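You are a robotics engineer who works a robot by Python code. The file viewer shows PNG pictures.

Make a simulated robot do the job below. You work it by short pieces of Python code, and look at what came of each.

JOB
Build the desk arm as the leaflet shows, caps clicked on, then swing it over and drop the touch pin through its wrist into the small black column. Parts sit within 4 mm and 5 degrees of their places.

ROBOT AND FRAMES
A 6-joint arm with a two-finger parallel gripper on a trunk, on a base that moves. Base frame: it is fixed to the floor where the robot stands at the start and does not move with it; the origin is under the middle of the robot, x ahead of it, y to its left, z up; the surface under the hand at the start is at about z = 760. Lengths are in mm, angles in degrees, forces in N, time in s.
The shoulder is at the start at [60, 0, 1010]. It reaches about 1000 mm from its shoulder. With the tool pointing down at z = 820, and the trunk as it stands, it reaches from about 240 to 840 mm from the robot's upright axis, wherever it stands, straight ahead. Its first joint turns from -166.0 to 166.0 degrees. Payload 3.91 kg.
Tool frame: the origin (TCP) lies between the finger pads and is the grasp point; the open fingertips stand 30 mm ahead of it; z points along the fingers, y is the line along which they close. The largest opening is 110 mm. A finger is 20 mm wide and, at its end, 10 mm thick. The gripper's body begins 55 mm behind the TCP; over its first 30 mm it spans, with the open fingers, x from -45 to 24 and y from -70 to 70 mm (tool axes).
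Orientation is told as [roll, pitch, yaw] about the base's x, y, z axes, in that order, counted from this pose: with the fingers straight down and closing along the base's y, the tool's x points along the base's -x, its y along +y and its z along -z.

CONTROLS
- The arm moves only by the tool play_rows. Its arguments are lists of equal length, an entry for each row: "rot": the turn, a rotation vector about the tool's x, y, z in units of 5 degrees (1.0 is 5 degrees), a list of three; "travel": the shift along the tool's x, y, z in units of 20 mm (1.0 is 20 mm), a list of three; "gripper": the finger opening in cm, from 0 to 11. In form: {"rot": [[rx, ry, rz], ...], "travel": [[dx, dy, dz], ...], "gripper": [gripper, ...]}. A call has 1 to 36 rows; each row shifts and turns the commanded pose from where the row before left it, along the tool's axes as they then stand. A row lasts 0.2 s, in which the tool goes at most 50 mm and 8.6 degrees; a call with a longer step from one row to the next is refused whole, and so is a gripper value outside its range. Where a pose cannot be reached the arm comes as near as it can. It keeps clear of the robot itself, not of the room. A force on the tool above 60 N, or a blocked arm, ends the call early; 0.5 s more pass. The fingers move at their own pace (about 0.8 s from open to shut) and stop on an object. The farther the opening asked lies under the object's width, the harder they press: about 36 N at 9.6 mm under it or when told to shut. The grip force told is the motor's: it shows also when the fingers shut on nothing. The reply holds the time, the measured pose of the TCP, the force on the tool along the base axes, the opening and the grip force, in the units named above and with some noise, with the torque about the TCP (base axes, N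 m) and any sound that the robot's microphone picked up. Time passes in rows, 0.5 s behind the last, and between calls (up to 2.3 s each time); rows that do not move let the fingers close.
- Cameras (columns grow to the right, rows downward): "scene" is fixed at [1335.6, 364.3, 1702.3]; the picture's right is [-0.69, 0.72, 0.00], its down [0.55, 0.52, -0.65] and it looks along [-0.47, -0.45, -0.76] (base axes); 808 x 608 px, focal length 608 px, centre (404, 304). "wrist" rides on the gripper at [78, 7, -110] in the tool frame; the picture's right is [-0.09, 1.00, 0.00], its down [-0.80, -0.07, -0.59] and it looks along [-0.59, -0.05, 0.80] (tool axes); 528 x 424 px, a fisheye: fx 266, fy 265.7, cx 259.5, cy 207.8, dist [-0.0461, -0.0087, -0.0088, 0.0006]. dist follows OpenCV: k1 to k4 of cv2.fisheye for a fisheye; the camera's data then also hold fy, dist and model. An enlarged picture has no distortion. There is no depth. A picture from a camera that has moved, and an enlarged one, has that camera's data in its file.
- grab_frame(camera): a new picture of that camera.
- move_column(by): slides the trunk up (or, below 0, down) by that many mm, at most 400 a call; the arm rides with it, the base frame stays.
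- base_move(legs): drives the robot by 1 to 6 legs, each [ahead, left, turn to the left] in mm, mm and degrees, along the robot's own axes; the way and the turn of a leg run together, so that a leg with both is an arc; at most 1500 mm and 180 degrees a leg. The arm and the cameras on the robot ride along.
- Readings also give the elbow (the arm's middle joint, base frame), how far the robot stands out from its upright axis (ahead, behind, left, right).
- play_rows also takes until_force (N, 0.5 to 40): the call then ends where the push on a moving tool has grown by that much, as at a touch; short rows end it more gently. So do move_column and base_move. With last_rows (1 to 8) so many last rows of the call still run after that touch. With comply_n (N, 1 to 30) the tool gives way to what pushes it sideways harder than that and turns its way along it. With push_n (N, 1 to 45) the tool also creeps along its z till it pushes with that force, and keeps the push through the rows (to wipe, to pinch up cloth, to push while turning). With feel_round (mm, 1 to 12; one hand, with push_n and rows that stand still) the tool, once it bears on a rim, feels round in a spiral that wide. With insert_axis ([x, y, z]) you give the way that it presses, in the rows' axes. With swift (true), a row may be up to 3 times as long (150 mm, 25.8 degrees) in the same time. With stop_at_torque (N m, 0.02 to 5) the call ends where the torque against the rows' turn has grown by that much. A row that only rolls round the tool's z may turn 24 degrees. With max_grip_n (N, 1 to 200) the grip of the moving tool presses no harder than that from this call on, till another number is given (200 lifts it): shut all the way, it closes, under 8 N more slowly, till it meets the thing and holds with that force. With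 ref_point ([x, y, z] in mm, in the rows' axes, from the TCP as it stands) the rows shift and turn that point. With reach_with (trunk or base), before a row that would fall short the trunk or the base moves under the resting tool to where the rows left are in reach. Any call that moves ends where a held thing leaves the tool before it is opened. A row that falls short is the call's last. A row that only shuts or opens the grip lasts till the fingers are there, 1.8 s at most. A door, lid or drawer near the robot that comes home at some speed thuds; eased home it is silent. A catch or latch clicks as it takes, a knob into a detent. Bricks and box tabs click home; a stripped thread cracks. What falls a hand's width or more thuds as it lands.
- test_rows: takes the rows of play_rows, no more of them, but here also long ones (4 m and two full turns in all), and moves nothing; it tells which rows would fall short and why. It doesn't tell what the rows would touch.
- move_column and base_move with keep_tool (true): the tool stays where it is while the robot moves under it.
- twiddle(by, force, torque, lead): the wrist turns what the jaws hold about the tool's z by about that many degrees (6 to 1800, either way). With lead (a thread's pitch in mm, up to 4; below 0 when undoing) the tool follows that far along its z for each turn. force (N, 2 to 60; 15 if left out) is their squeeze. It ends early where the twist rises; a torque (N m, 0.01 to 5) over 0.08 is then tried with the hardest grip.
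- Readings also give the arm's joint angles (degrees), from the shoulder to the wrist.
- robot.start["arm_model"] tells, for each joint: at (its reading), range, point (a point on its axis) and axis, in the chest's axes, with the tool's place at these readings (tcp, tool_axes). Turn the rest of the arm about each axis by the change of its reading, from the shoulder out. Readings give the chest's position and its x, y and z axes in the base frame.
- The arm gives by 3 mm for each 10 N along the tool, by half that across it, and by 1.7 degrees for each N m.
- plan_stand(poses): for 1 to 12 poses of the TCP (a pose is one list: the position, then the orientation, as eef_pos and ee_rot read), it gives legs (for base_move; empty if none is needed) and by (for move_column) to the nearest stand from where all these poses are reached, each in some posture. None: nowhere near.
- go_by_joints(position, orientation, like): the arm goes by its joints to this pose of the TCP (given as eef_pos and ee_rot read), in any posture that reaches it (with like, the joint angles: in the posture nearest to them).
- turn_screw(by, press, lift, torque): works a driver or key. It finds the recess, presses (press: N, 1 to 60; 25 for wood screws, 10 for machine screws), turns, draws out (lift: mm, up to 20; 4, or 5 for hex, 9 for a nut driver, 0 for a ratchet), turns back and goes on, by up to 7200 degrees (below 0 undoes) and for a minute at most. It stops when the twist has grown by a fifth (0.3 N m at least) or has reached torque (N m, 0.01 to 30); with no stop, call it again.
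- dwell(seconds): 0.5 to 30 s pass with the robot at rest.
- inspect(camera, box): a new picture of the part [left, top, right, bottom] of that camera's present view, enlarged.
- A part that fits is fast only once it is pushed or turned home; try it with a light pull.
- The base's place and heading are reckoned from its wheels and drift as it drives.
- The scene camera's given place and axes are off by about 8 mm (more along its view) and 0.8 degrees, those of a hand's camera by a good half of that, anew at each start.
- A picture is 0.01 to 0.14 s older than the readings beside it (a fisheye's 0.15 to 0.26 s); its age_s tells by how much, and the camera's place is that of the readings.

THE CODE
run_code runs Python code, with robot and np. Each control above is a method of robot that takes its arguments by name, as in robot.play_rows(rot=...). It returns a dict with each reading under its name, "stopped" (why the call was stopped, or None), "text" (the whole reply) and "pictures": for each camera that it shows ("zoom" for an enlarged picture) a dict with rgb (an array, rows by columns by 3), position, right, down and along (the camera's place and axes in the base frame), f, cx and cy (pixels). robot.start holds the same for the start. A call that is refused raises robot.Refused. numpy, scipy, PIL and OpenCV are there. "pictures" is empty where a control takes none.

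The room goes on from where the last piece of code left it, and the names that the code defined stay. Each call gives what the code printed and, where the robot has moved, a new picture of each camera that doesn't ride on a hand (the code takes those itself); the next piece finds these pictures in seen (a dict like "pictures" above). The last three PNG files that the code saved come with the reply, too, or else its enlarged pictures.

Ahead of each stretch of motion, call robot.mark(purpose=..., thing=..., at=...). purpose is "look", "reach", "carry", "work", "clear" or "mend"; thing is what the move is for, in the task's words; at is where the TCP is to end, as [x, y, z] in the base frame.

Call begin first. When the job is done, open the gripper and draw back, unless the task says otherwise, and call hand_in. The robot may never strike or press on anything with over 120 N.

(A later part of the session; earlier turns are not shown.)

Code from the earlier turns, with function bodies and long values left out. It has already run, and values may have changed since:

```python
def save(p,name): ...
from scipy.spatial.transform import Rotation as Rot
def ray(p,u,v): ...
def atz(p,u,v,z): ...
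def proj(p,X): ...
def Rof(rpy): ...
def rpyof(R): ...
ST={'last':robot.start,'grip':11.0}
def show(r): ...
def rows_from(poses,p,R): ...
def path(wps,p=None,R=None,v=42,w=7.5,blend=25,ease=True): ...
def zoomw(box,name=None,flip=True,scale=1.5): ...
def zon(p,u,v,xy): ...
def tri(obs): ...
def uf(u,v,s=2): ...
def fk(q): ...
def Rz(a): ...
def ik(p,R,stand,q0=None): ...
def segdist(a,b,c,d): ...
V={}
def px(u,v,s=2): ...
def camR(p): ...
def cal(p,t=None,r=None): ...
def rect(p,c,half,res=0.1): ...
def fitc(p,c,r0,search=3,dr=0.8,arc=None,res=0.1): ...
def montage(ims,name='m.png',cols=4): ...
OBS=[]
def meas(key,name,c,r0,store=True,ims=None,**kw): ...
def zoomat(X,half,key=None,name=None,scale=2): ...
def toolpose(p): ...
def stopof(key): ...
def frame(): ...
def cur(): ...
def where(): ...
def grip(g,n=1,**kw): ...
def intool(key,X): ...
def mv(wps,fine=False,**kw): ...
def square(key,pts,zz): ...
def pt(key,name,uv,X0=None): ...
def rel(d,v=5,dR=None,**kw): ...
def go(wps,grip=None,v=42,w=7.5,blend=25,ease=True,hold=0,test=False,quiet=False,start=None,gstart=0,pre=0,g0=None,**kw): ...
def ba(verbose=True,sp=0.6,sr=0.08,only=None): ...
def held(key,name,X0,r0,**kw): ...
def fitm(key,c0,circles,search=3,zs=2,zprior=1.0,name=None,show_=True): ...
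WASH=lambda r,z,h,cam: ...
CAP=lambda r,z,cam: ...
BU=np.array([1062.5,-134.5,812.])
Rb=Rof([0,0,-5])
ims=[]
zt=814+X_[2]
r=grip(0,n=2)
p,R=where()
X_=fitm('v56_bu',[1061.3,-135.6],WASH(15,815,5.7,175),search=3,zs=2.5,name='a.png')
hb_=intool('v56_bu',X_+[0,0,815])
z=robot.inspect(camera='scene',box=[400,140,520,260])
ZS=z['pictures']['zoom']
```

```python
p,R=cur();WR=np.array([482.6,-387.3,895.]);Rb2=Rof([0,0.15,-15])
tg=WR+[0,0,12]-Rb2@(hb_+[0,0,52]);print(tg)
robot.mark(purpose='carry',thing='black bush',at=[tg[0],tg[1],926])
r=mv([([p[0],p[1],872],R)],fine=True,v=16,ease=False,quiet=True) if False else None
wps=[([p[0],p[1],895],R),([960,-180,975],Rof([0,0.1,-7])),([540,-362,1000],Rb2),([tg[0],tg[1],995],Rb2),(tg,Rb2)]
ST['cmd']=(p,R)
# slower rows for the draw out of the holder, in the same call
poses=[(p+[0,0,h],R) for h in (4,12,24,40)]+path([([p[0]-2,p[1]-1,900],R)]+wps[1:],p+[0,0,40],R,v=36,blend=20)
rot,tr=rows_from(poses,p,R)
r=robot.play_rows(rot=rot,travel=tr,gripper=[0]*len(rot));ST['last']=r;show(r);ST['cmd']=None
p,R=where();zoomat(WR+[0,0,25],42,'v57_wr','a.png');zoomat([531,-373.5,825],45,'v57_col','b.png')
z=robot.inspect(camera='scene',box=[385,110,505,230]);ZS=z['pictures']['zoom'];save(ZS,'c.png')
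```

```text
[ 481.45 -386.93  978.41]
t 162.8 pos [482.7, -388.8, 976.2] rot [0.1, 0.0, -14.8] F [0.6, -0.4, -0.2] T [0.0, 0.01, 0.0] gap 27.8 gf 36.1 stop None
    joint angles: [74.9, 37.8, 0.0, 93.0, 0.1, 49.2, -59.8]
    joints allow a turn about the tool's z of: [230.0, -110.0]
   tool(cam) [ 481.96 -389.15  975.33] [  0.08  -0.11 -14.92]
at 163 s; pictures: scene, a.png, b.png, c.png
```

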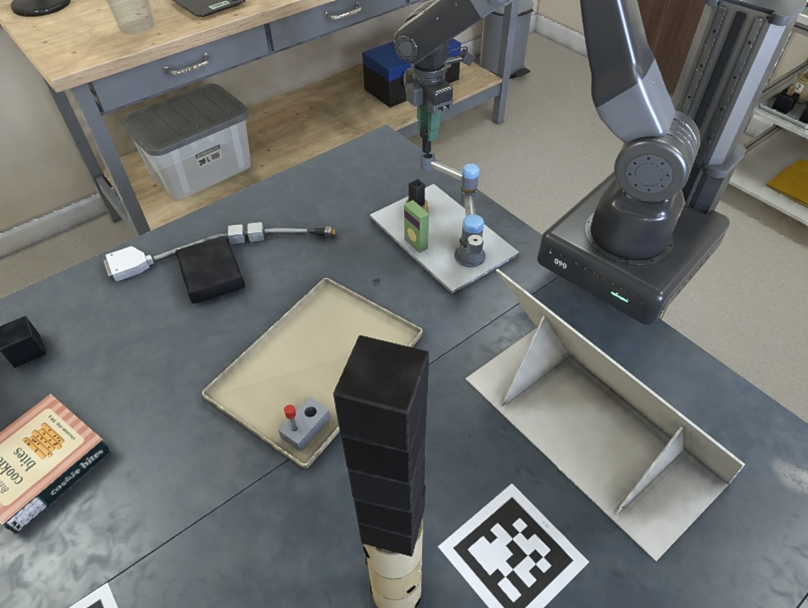

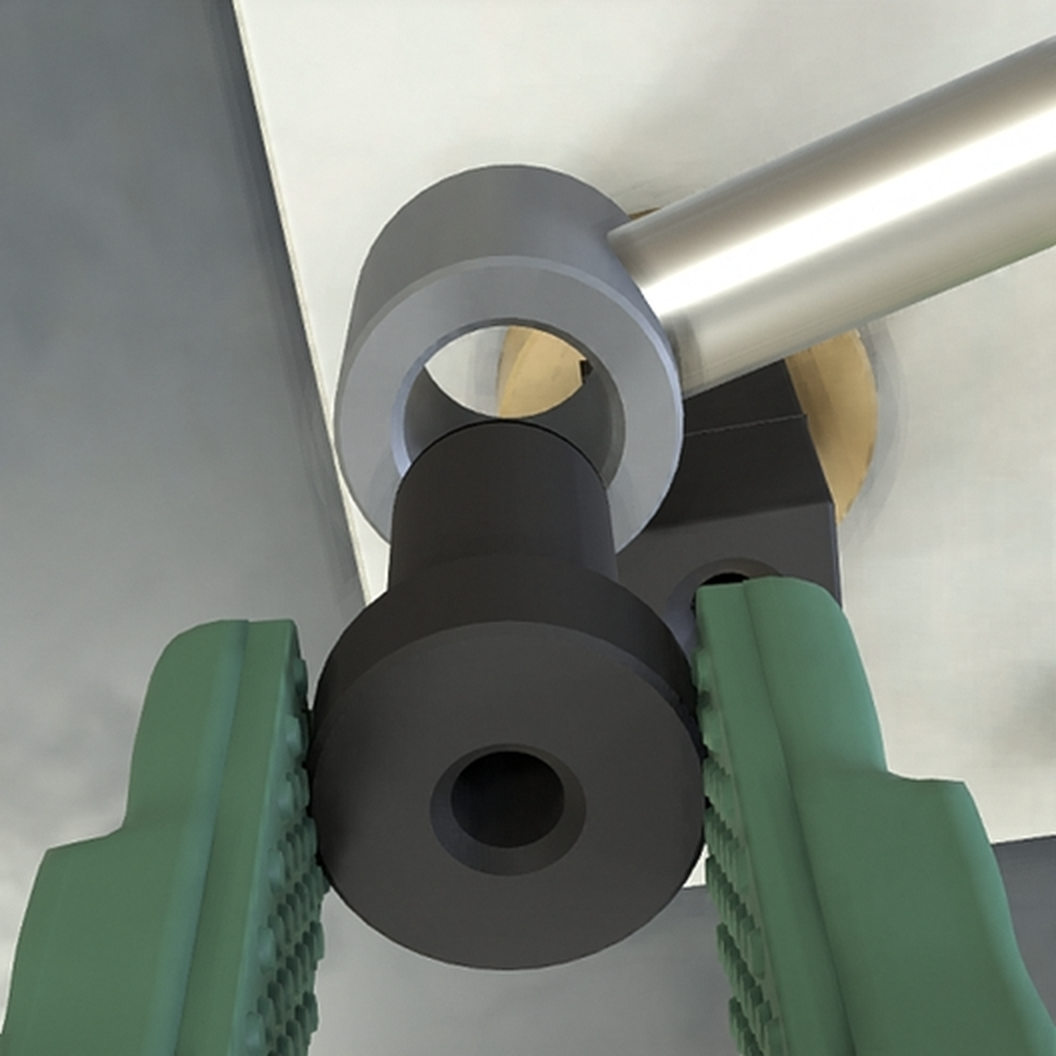

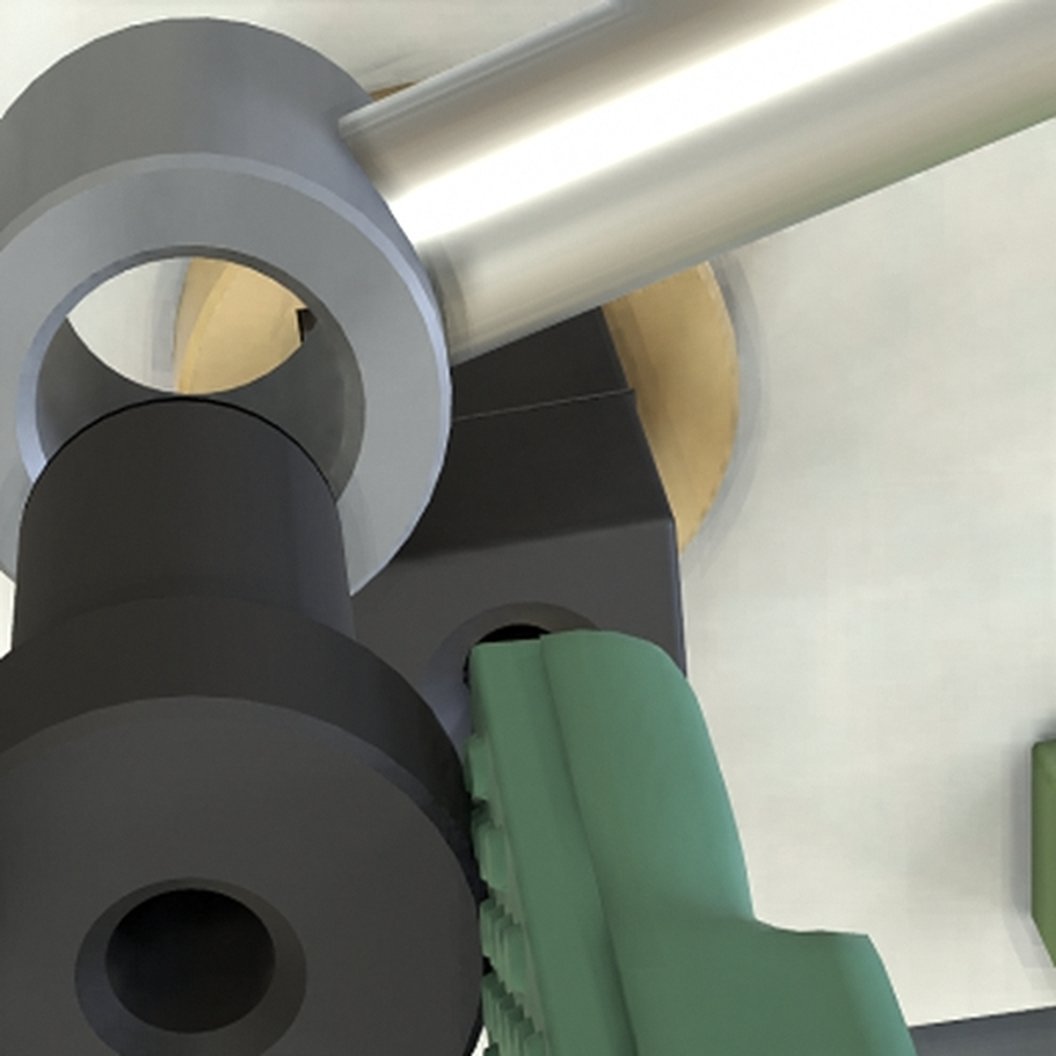

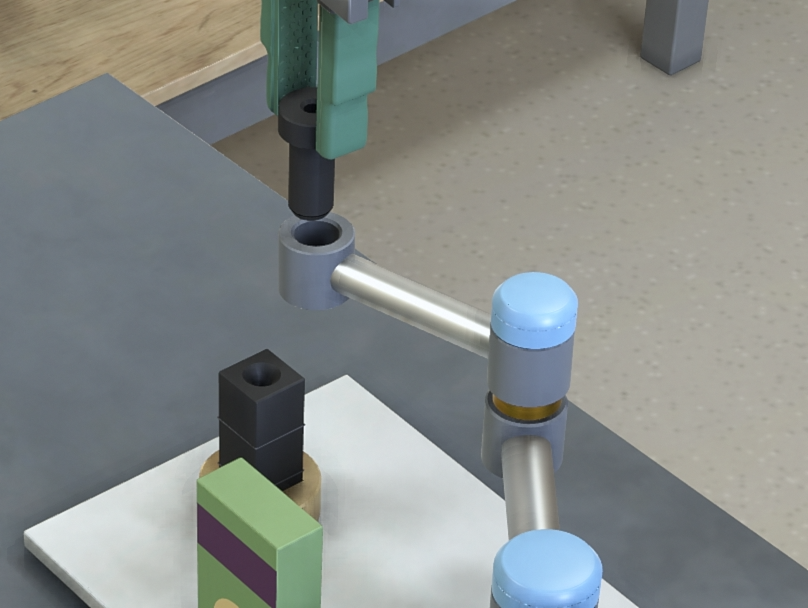

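```python
p,R=cur();Wt=p+R@hb_
zoomat(WR+[0,0,5],26,'v57_wr2')
Xr=fitm('v57_wr2',WR[:2],[(17,893,(40,290)),(16.2,893.8,(50,280)),(11.4,893.8,(65,265)),(17,864.6,(135,235))],search=4,zs=3,name='a.png');print(Xr)
Xh=fitm('v57_wr',Wt[:2],WASH(15,Wt[2],5.7,165),search=1.5,zs=1);print(Xh,Wt)
for L in (44,46,48,50):
    Xb,rb=meas('v57_wr2','sh',[Xh[0],Xh[1],Wt[2]-L],10,store=False,dr=.4,search=3,arc=(85,245));print('   L',L,Xb[:2]-Xh[:2],intool('v57_wr2',Xb))
for L in (10.4,11.2): print(L,fitm('v57_wr',Xh[:2],[(15,Wt[2]-L,(105,225))],search=1.5,zs=0,show_=False)[:2]-Xh[:2])
ims=[];meas('v57_wr2','bore',[Xr[0],Xr[1],893+Xr[2]-0.4],10.2,store=False,dr=.4,search=1,arc=(65,265),ims=ims);montage(ims)
```

```text
v57_wr2 -3.0:0.980(482.0,-387.9) -2.5:1.000(481.9,-387.9) -2.0:0.994(481.7,-387.8) -1.5:0.975(481.5,-387.8) -1.0:0.976(481.4,-387.8) -0.5:0.978(481.2,-387.8) +0.0:0.971(481.1,-387.8) +0.5:0.941(480.9,-387.8) +1.0:0.910(480.7,-387.7) +1.5:0.870(480.5,-387.7) +2.0:0.831(480.3,-387.7) +2.5:0.805(480.1,-387.7) +3.0:0.778(480.0,-387.7)
[ 481.7 -387.8   -2. ]
v57_wr -1.0:0.978(483.9,-389.8) -0.5:1.000(483.6,-389.7) +0.0:0.997(483.3,-389.6) +0.5:0.967(483.0,-389.5) +1.0:0.933(482.7,-389.5)
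[ 483.62 -389.7    -0.5 ] [ 483.32 -389.55  955.93]
v57_wr2   sh       [ 481.5  -388.73  911.93] r 9.73 res 0.02
   L 44 [-2.12  0.97] [ 0.66  0.21 63.4 ]
v57_wr2   sh       [ 482.38 -389.01  909.93] r 9.85 res 0.03
   L 46 [-1.25  0.69] [-0.25  0.16 65.4 ]
v57_wr2   sh       [ 483.25 -389.28  907.93] r 9.96 res 0.01
   L 48 [-0.37  0.42] [-1.16  0.11 67.4 ]
v57_wr2   sh       [ 484.08 -389.55  905.93] r 10.05 res 0.01
   L 50 [0.46 0.15] [-2.03  0.07 69.41]
10.4 [-0.25  0.15]
11.2 [0.1  0.05]
v57_wr2   bore     [ 481.49 -387.8   890.6 ] r 10.07 res 0.01
at 163 s; pictures: a.png, m.png
```

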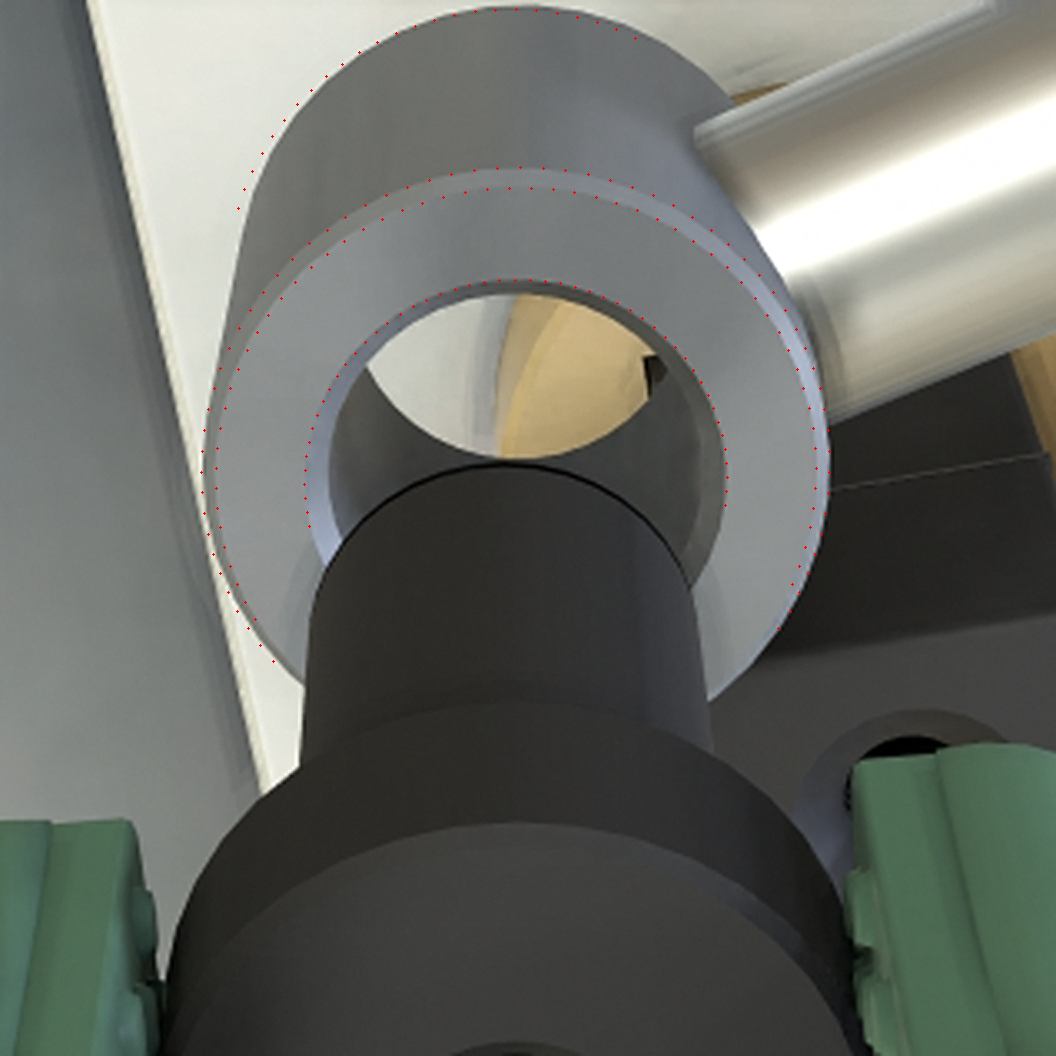

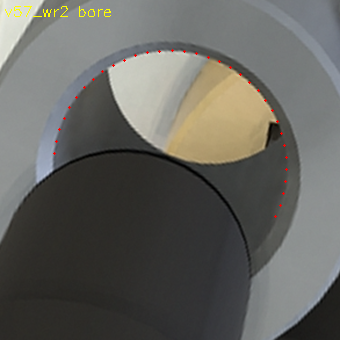

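```python
p,R=cur();foot=np.array([483.45,-389.35,905.4]);ft=R.T@(foot-p)
Rl=Rot.from_euler('x',0.4,degrees=True).as_matrix()@R
q=np.array([481.5,-387.8,905.4])-Rl@ft;print(q-p)
r=mv([(q+[0,0,-8],Rl),(q+[0,0.3,-54],Rl)],fine=True,v=4.5,blend=2,until_force=5)
p,R=cur();zoomat(p+[0,0,-35],42,'v58_wr','a.png')
z=robot.inspect(camera='scene',box=[385,110,505,230]);ZS=z['pictures']['zoom'];save(ZS,'c.png')
```

```text
[-1.95  1.06 -0.  ]
t 164.7 pos [480.1, -389.2, 957.9] rot [0.4, 0.4, -14.8] F [0.8, -0.2, 0.0] T [0.0, 0.01, -0.02] gap 27.8 gf 35.9 stop stopped in row 7: the force on the tool changed by as much as was asked; the commanded pose now lies on the row's line, as far along as the tool got
    joint angles: [75.2, 39.9, 0.0, 93.4, -0.2, 47.2, -59.9]
    joints allow a turn about the tool's z of: [230.0, -110.0]
    stopped in row 7: the force on the tool changed by as much as was asked; the commanded pose now lies on the row's line, as far along as the tool got
   tool(cam) [ 479.16 -388.08  958.29] [  0.51   0.26 -14.76] err [-0.85 -0.29 36.96]
at 165 s; pictures: scene, a.png, c.png
```

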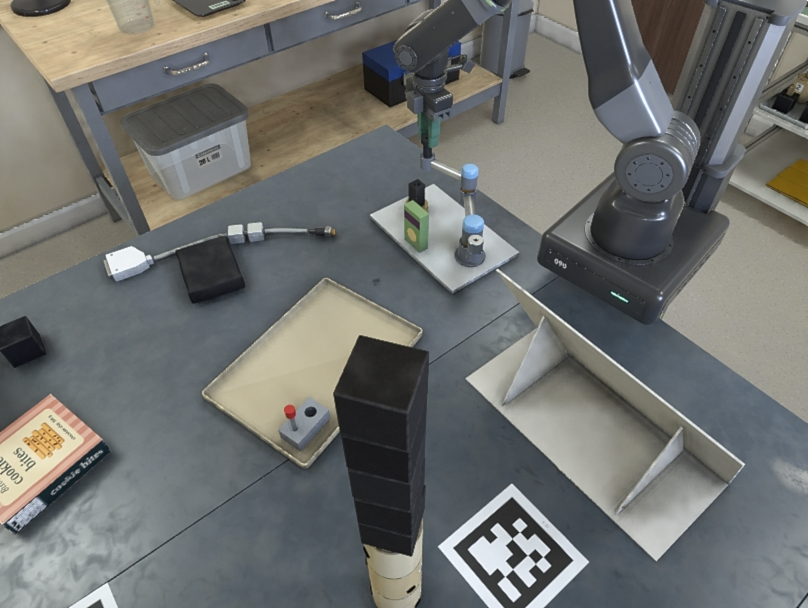

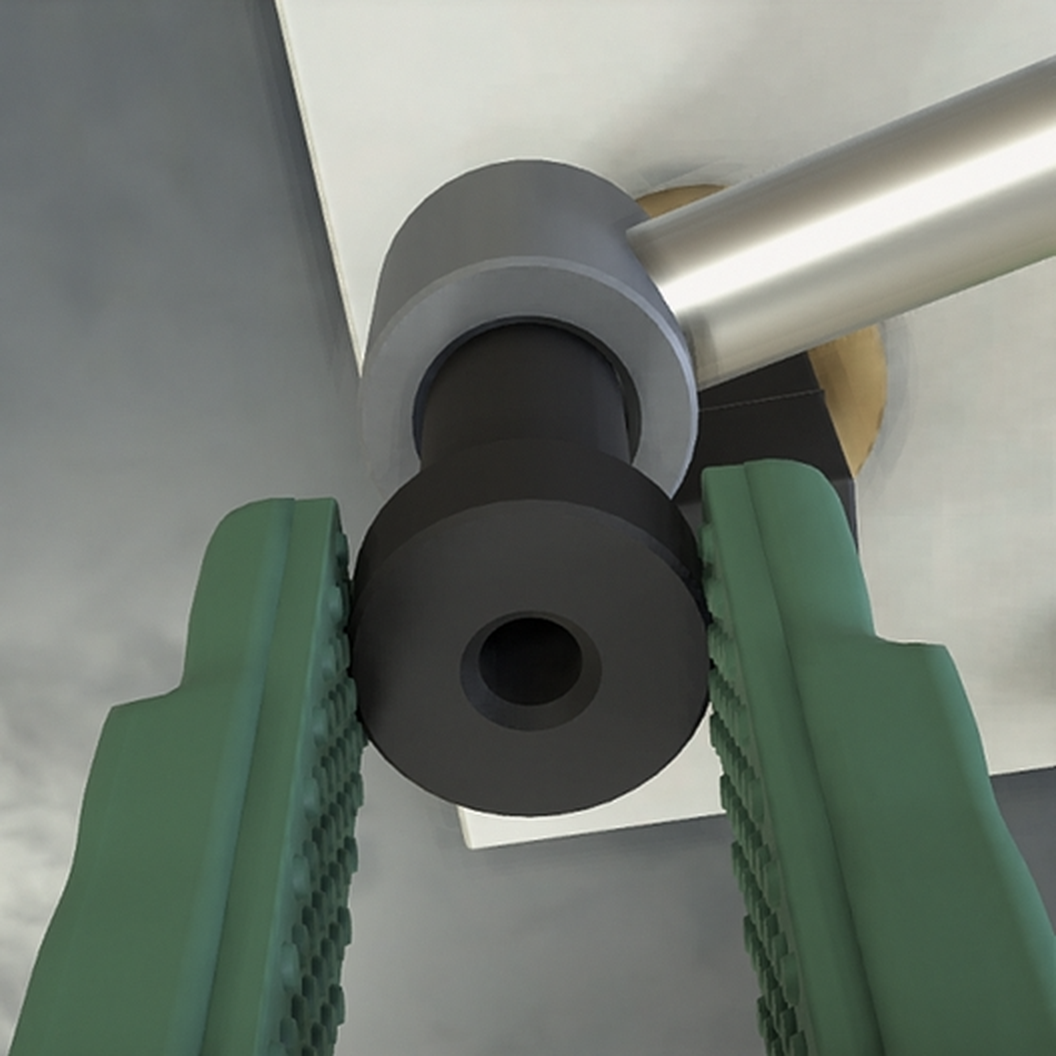

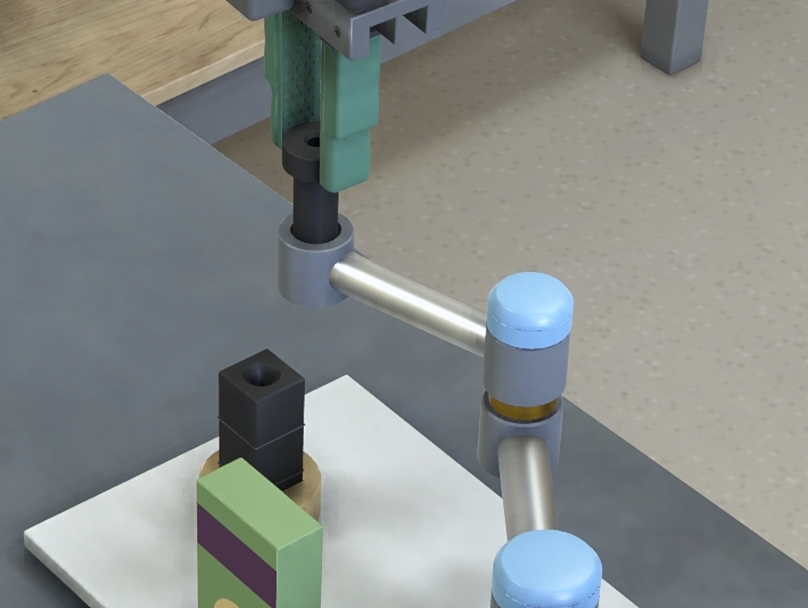

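```python
r=rel([0,0.2,-36.5],v=3.5,until_force=9)
p,R=cur();zoomat(p+[0,0,-35],42,'v59_wr','a.png')
z=robot.inspect(camera='scene',box=[385,110,505,230]);ZS=z['pictures']['zoom'];save(ZS,'c.png')
```

```text
t 167.4 pos [479.0, -388.8, 924.1] rot [0.4, 0.4, -14.8] F [0.1, -0.4, 2.3] T [0.07, 0.02, 0.02] gap 27.8 gf 35.5 stop None
    joint angles: [75.2, 43.7, 0.0, 94.2, -0.2, 42.5, -60.0]
    joints allow a turn about the tool's z of: [230.0, -110.0]
   tool(cam) [ 480.05 -388.84  923.37] [  0.34   0.21 -14.79] err [ 0.89 -0.95  1.58]
at 167 s; pictures: scene, a.png, c.png
```

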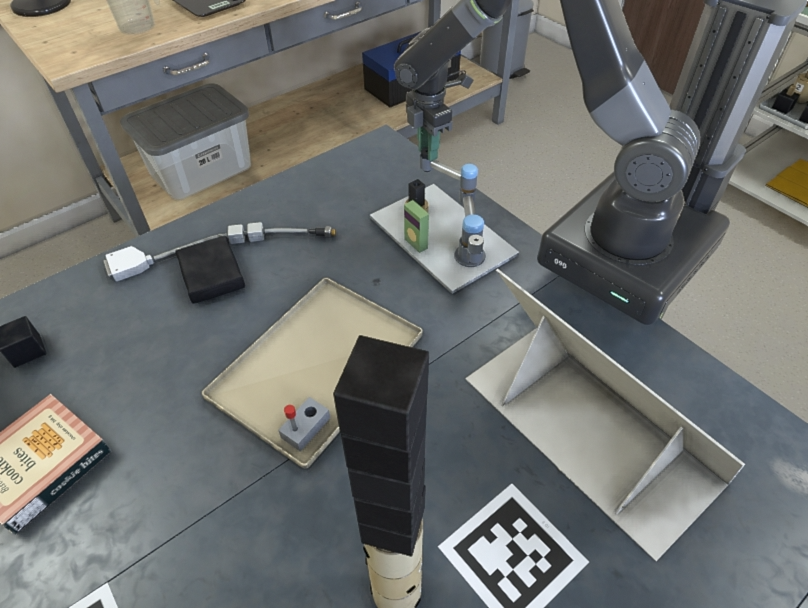

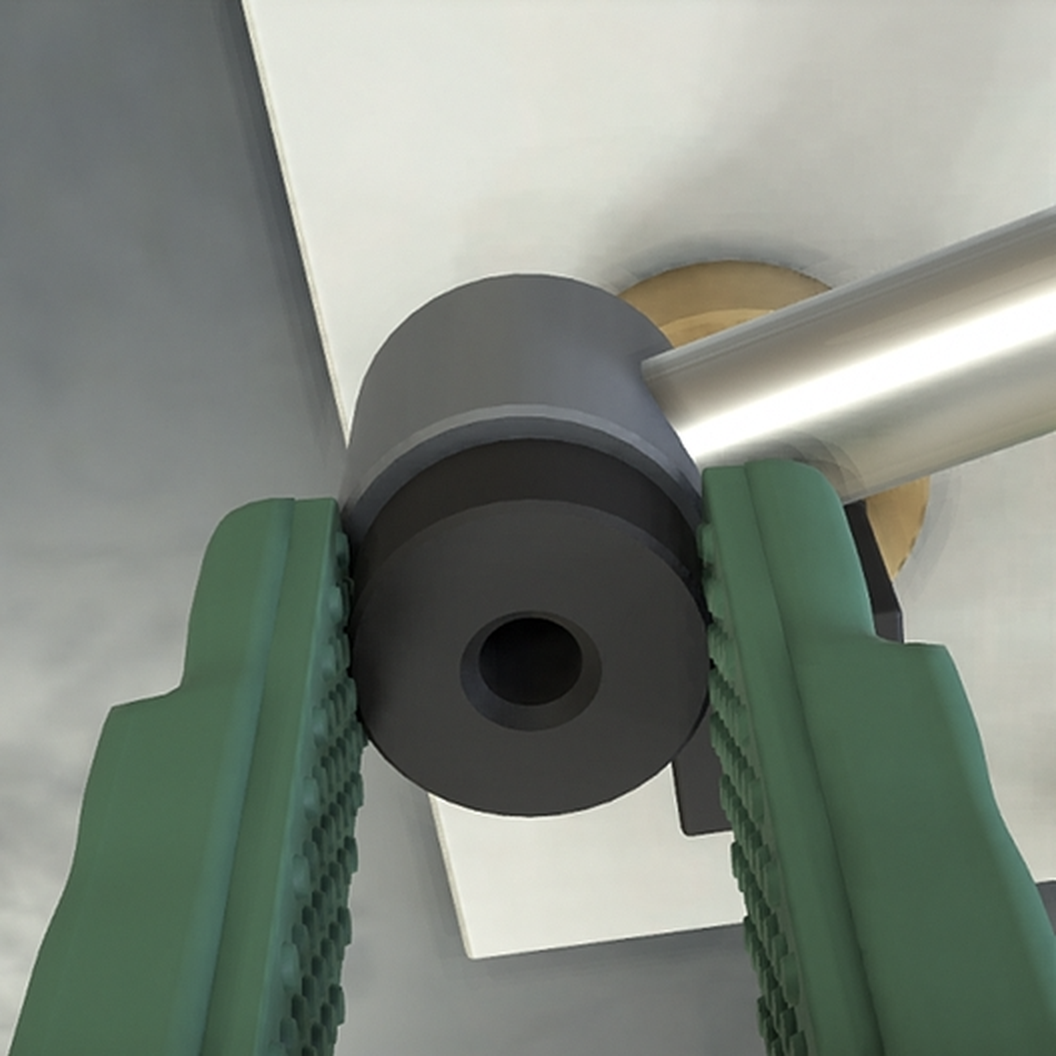

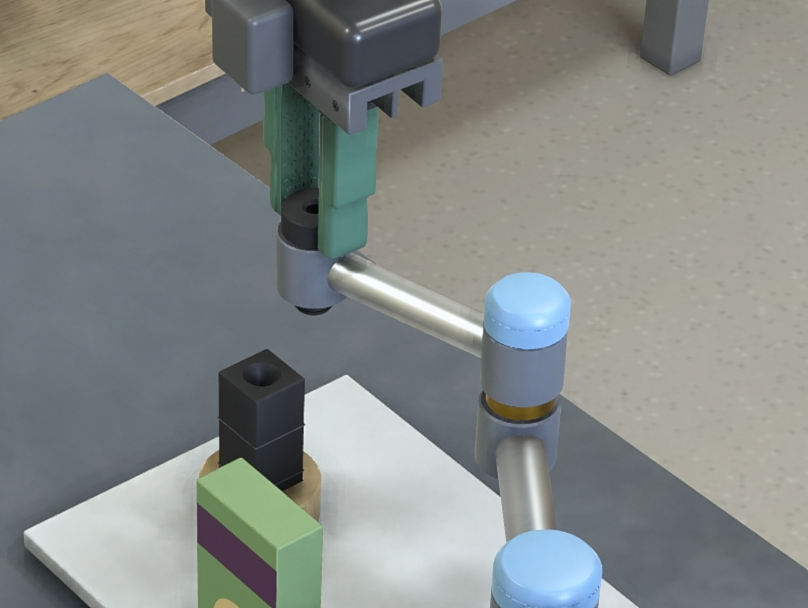

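```python
p,R=cur();off=(R@hb_)[:2];w0=p[:2]+off;E=np.array([474.3,-273.3]);w1=np.array([532.2,-373.6])
a0,a1=[np.arctan2(*(w-E)[::-1]) for w in (w0,w1)];r0,r1=[np.linalg.norm(w-E) for w in (w0,w1)];print(np.degrees([a0,a1]),r0,r1)
wps=[]
for t in np.linspace(0,1,7)[1:]:
    a=a0+(a1-a0)*t;w=E+(r0+(r1-r0)*t)*np.array([np.cos(a),np.sin(a)])-off
    wps.append((np.array([w[0],w[1],p[2]+min(1,t*4)*3.5]),R))
robot.mark(purpose='work',thing='desk arm',at=wps[-1][0].tolist())
r=mv(wps,fine=True,v=5,blend=3,until_force=10)
p,R=cur();zoomat([531,-373.6,850],46,'v60_col','a.png');zoomat([531,-373.6,800],36,'v60_sock')
z=robot.inspect(camera='scene',box=[385,130,495,240]);ZS=z['pictures']['zoom'];save(ZS,'c.png')
```

```text
[-86.52 -60.  ] 116.0287935778622 115.81234821900472
t 170.4 pos [530.4, -372.6, 926.1] rot [0.4, 0.4, -14.9] F [-0.4, -0.2, 0.1] T [0.02, -0.03, -0.03] gap 27.8 gf 35.9 stop None
    joint angles: [68.6, 43.0, 0.0, 95.3, -0.1, 42.1, -53.4]
    joints allow a turn about the tool's z of: [220.0, -120.0]
   tool(cam) [ 529.97 -372.47  926.42] [  0.45   0.24 -14.75] err [-0.94  0.85 -0.45]
at 170 s; pictures: scene, a.png, c.png
```

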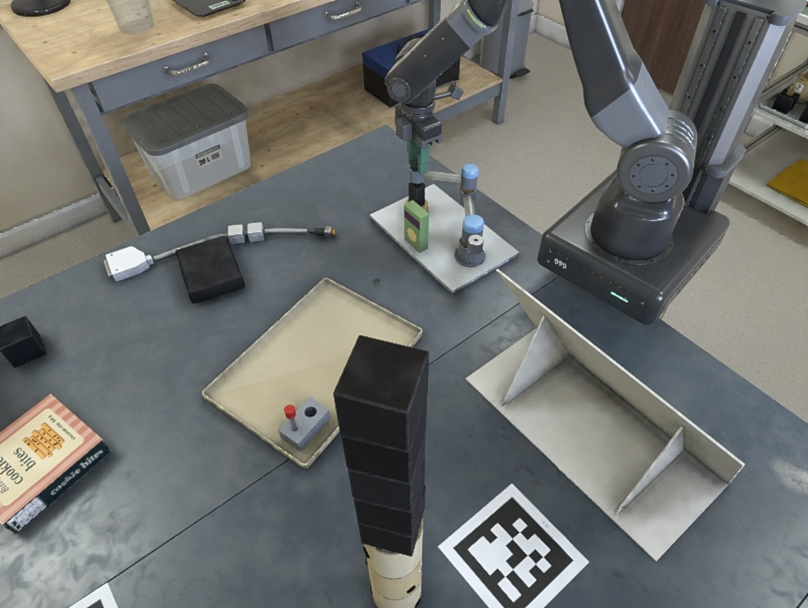

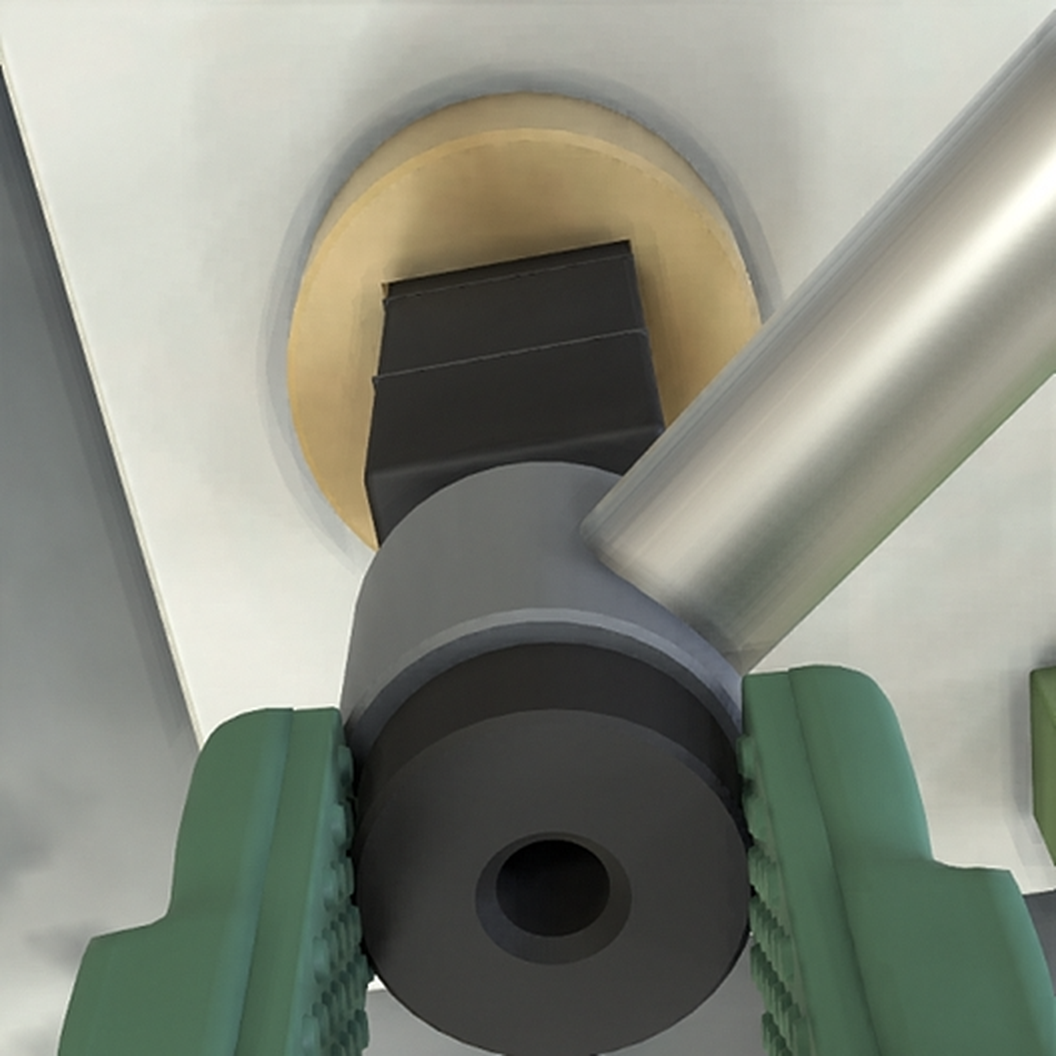

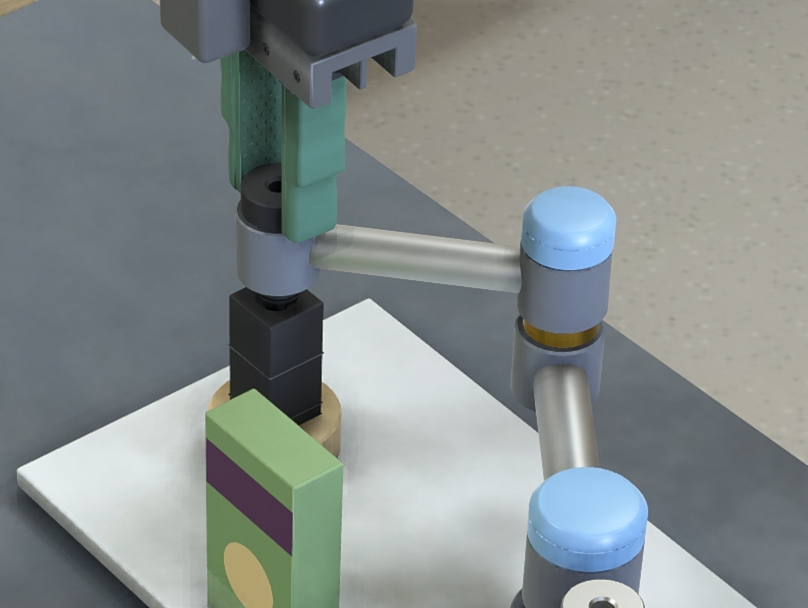

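```python
p,R=cur()
Xs_=fitm('v60_sock',[531.3,-373.6],[(28,790.4,(105,290)),(27,791.4,(105,290)),(28,771,(115,225))],search=4,zs=2.5,name='a.png');print(Xs_)
c=cal(V['v60_col'])
for zz in (849,850.5): 
    a,b=atz(c,*px(364,479),zz+Xs_[2]),atz(c,*px(665,428),zz+Xs_[2]);n=np.array([np.cos(np.radians(-10)),np.sin(np.radians(-10)),0]);print(zz,(a+b)/2+14*n,np.linalg.norm(a-b))
print('bush end',p+R@(hb_+[0,0,50]),'head',p+R@hb_)
```

```text
v60_sock -2.5:0.909(532.8,-374.0) -2.0:0.922(532.6,-373.9) -1.5:0.938(532.5,-373.8) -1.0:0.956(532.4,-373.7) -0.5:0.975(532.3,-373.6) +0.0:0.990(532.2,-373.6) +0.5:0.999(532.1,-373.5) +1.0:1.000(532.0,-373.5) +1.5:0.993(532.0,-373.4) +2.0:0.982(531.9,-373.3) +2.5:0.969(531.8,-373.2)
[ 532.15 -373.5     0.5 ]
849 [ 533.17 -373.47  849.5 ] 27.87343021226901
850.5 [ 532.65 -373.3   851.  ] 27.650301293536508
bush end [ 531.16 -372.27  857.02] head [ 531.26 -372.71  907.01]
at 170 s; pictures: a.png
```

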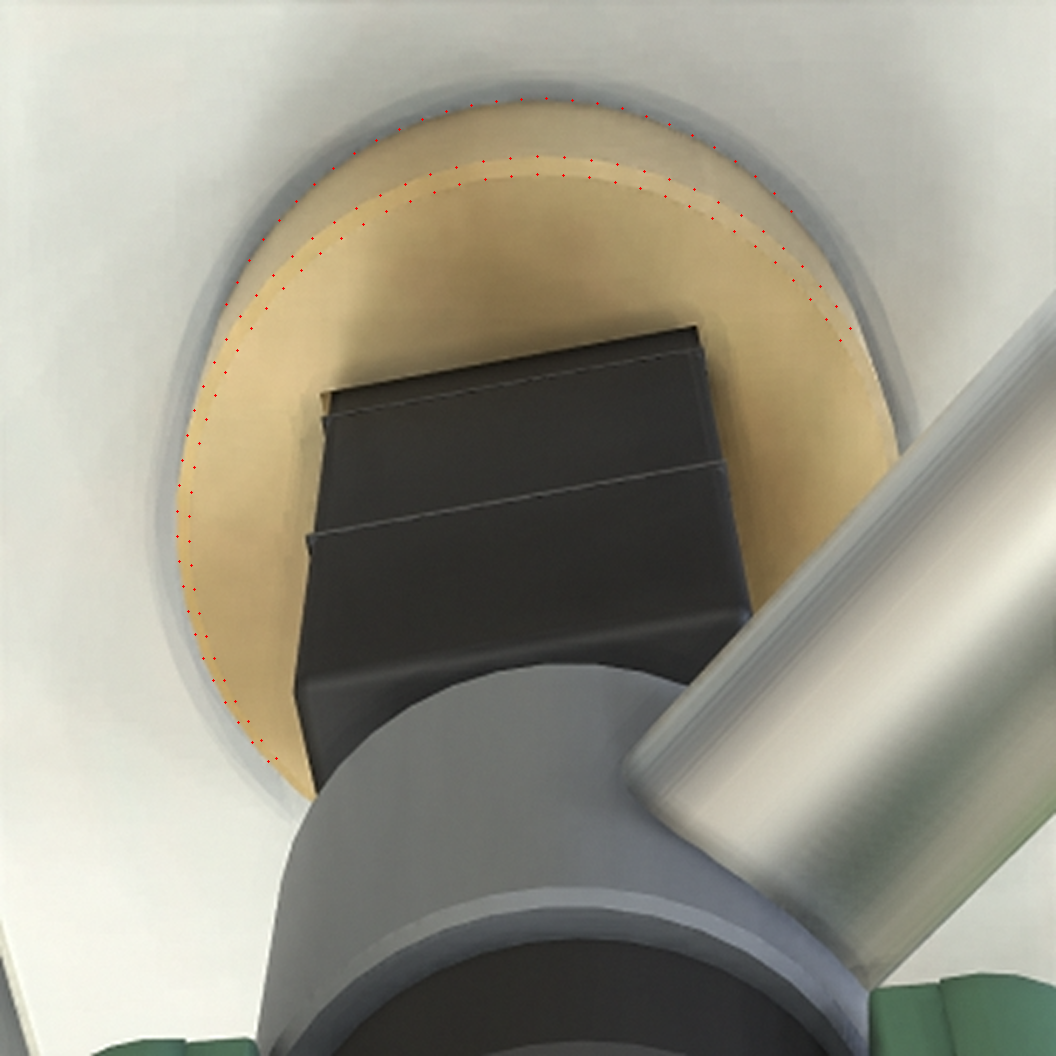

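```python
robot.mark(purpose='work',thing='desk arm',at=[p[0]+0.9,p[1]-1,p[2]-2.5])
r=rel([0.9,-1.0,-2.6],v=2)
p,R=cur();ST['cmd']=None
robot.mark(purpose='clear',thing='black bush',at=[p[0],p[1],962])
r=mv([([p[0],p[1],962],R)],grip=4.2,pre=1,v=26)
zoomat([531,-373.6,880],44,'v61_col','a.png');zoomat([531,-373.6,800],36,'v61_sock');zoomat([531,-373.6,902],24,'v61_bu')
Xs_=fitm('v61_sock',[532,-373.6],[(28,790.4,(105,290)),(27,791.4,(105,290)),(28,771,(115,225))],search=4,zs=2.5);print('socket',Xs_)
Xh=fitm('v61_bu',[532,-373.6],WASH(15,904,5.7,165),search=4,zs=3,name='b.png');print('bush',Xh)
```

```text
t 171.2 pos [529.6, -373.3, 924.2] rot [0.5, 0.4, -14.9] F [-0.2, -0.1, 1.7] T [0.06, 0.05, 0.0] gap 27.8 gf 35.9 stop None
    joint angles: [68.6, 43.3, 0.0, 95.1, -0.1, 42.2, -53.4]
    joints allow a turn about the tool's z of: [220.0, -120.0]
   tool(cam) [ 530.67 -372.4   924.29] [  0.6    0.26 -14.84] err [-0.2   1.06  0.46]
t 172.9 pos [533.1, -373.4, 959.6] rot [0.7, 0.4, -14.8] F [0.4, 1.1, -0.2] T [-0.03, 0.0, -0.02] gap 42.1 gf 0.1 stop None
    joint angles: [68.5, 39.3, 0.0, 94.0, -0.1, 47.3, -53.3]
    joints allow a turn about the tool's z of: [220.0, -120.0]
   tool(cam) [ 532.34 -374.2   958.9 ] [  0.59   0.32 -14.85] err [ 1.66 -1.8  -3.1 ]
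v61_sock -2.5:0.980(532.0,-372.9) -2.0:0.989(532.0,-372.9) -1.5:0.996(531.9,-372.8) -1.0:1.000(531.8,-372.7) -0.5:0.998(531.8,-372.7) +0.0:0.992(531.6,-372.6) +0.5:0.980(531.6,-372.6) +1.0:0.968(531.5,-372.6) +1.5:0.960(531.5,-372.5) +2.0:0.950(531.4,-372.5) +2.5:0.938(531.3,-372.5)
socket [ 531.75 -372.65   -0.5 ]
v61_bu -3.0:0.692(533.9,-373.8) -2.5:0.763(533.6,-373.7) -2.0:0.835(533.5,-373.6) -1.5:0.882(533.2,-373.5) -1.0:0.929(533.0,-373.5) -0.5:0.979(532.9,-373.5) +0.0:1.000(532.6,-373.4) +0.5:0.994(532.4,-373.4) +1.0:0.963(532.2,-373.3) +1.5:0.911(532.0,-373.2) +2.0:0.837(531.8,-373.2) +2.5:0.769(531.5,-373.2) +3.0:0.772(531.2,-372.6)
bush [ 532.65 -373.4     0.  ]
at 173 s; pictures: scene, a.png, b.png
```

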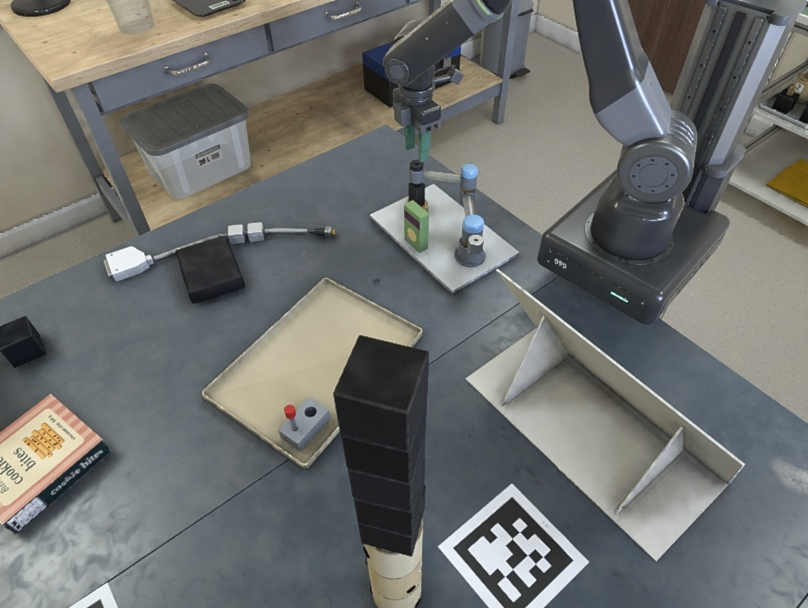

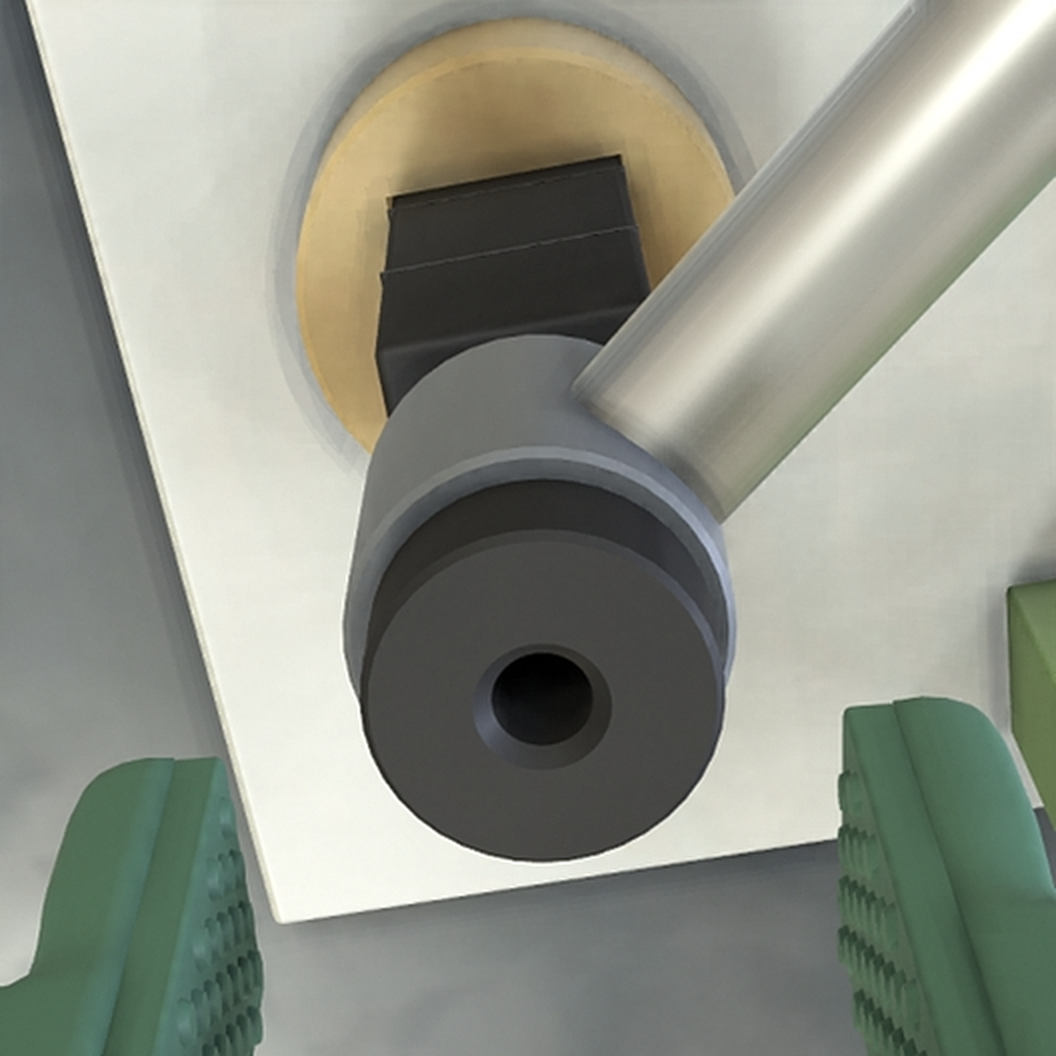

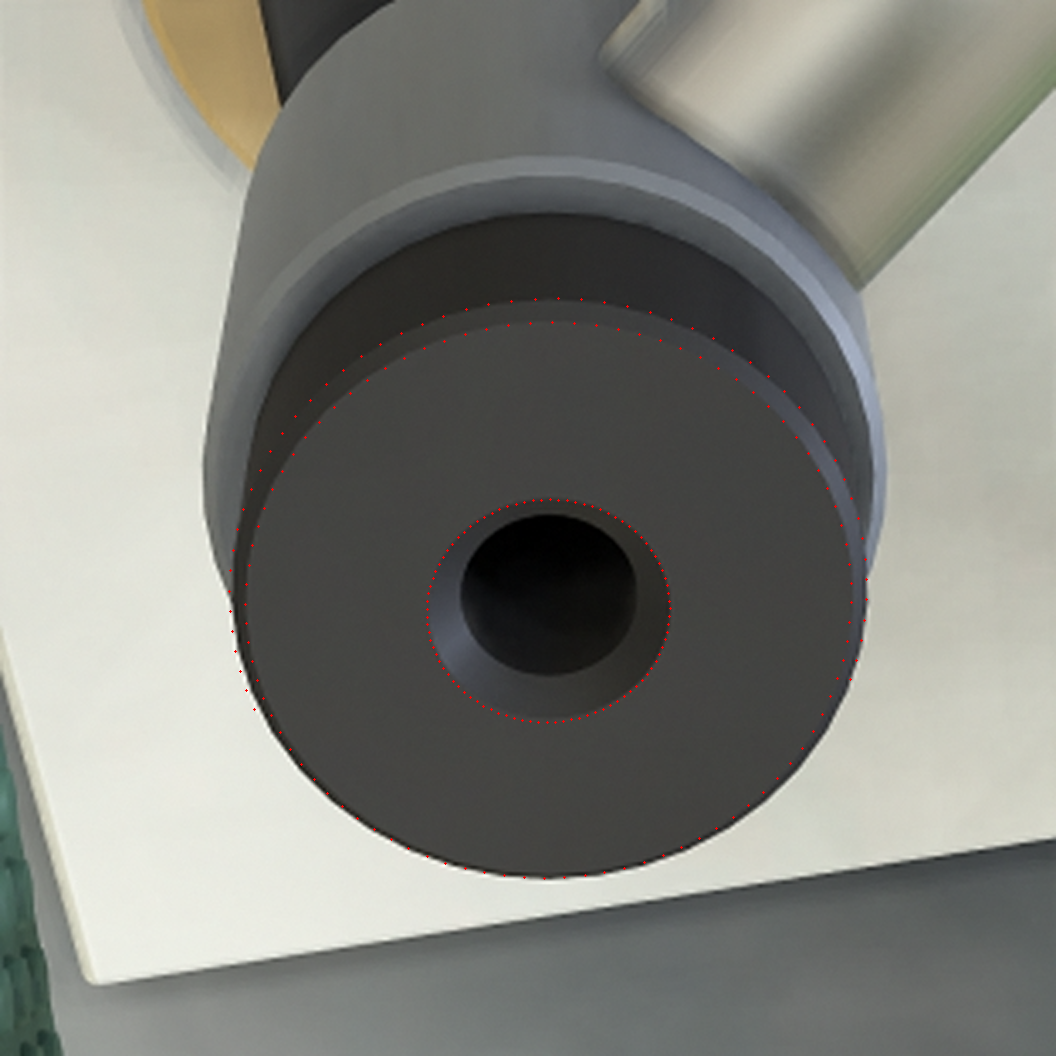

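```python
PN=np.array([1101.5,-130,855.]);Rp=Rof([0,0,-10]);p,R=cur()
robot.mark(purpose='reach',thing='touch pin',at=[PN[0],PN[1],905])
r=mv([([p[0]+60,p[1]+22,965],Rof([0,0,-14])),([PN[0]-45,PN[1]-18,935],Rp),([PN[0],PN[1],907],Rp)],blend=35,grip=3.4)
zoomat(PN+[0,0,-30],32,'v62_pin','a.png')
z=robot.inspect(camera='scene',box=[255,375,345,465]);save(z['pictures']['zoom'],'b.png')
ims=[]
for zz in (853,856): meas('v62_pin','pin',[PN[0],PN[1],zz],9,ims=ims,dr=.4,search=4,store=False)
montage(ims)
```

```text
t 177.3 pos [1101.6, -131.4, 909.0] rot [0.1, -0.1, -10.0] F [-0.4, -0.7, 0.0] T [0.0, 0.0, -0.01] gap 34.1 gf 0.2 stop None
    joint angles: [12.2, 69.2, 0.0, 40.7, 0.1, 69.8, -1.9]
    joints allow a turn about the tool's z of: [170.0, -170.0]
   tool(cam) [1101.57 -131.53  907.18] [  0.13  -0.43 -10.07] err [ 0.07 -1.53  0.18]
v62_pin   pin      [1100.29 -129.13  853.  ] r 8.92 res 0.05
v62_pin   pin      [1098.86 -128.85  856.  ] r 8.77 res 0.05
at 177 s; pictures: scene, a.png, b.png, m.png
```

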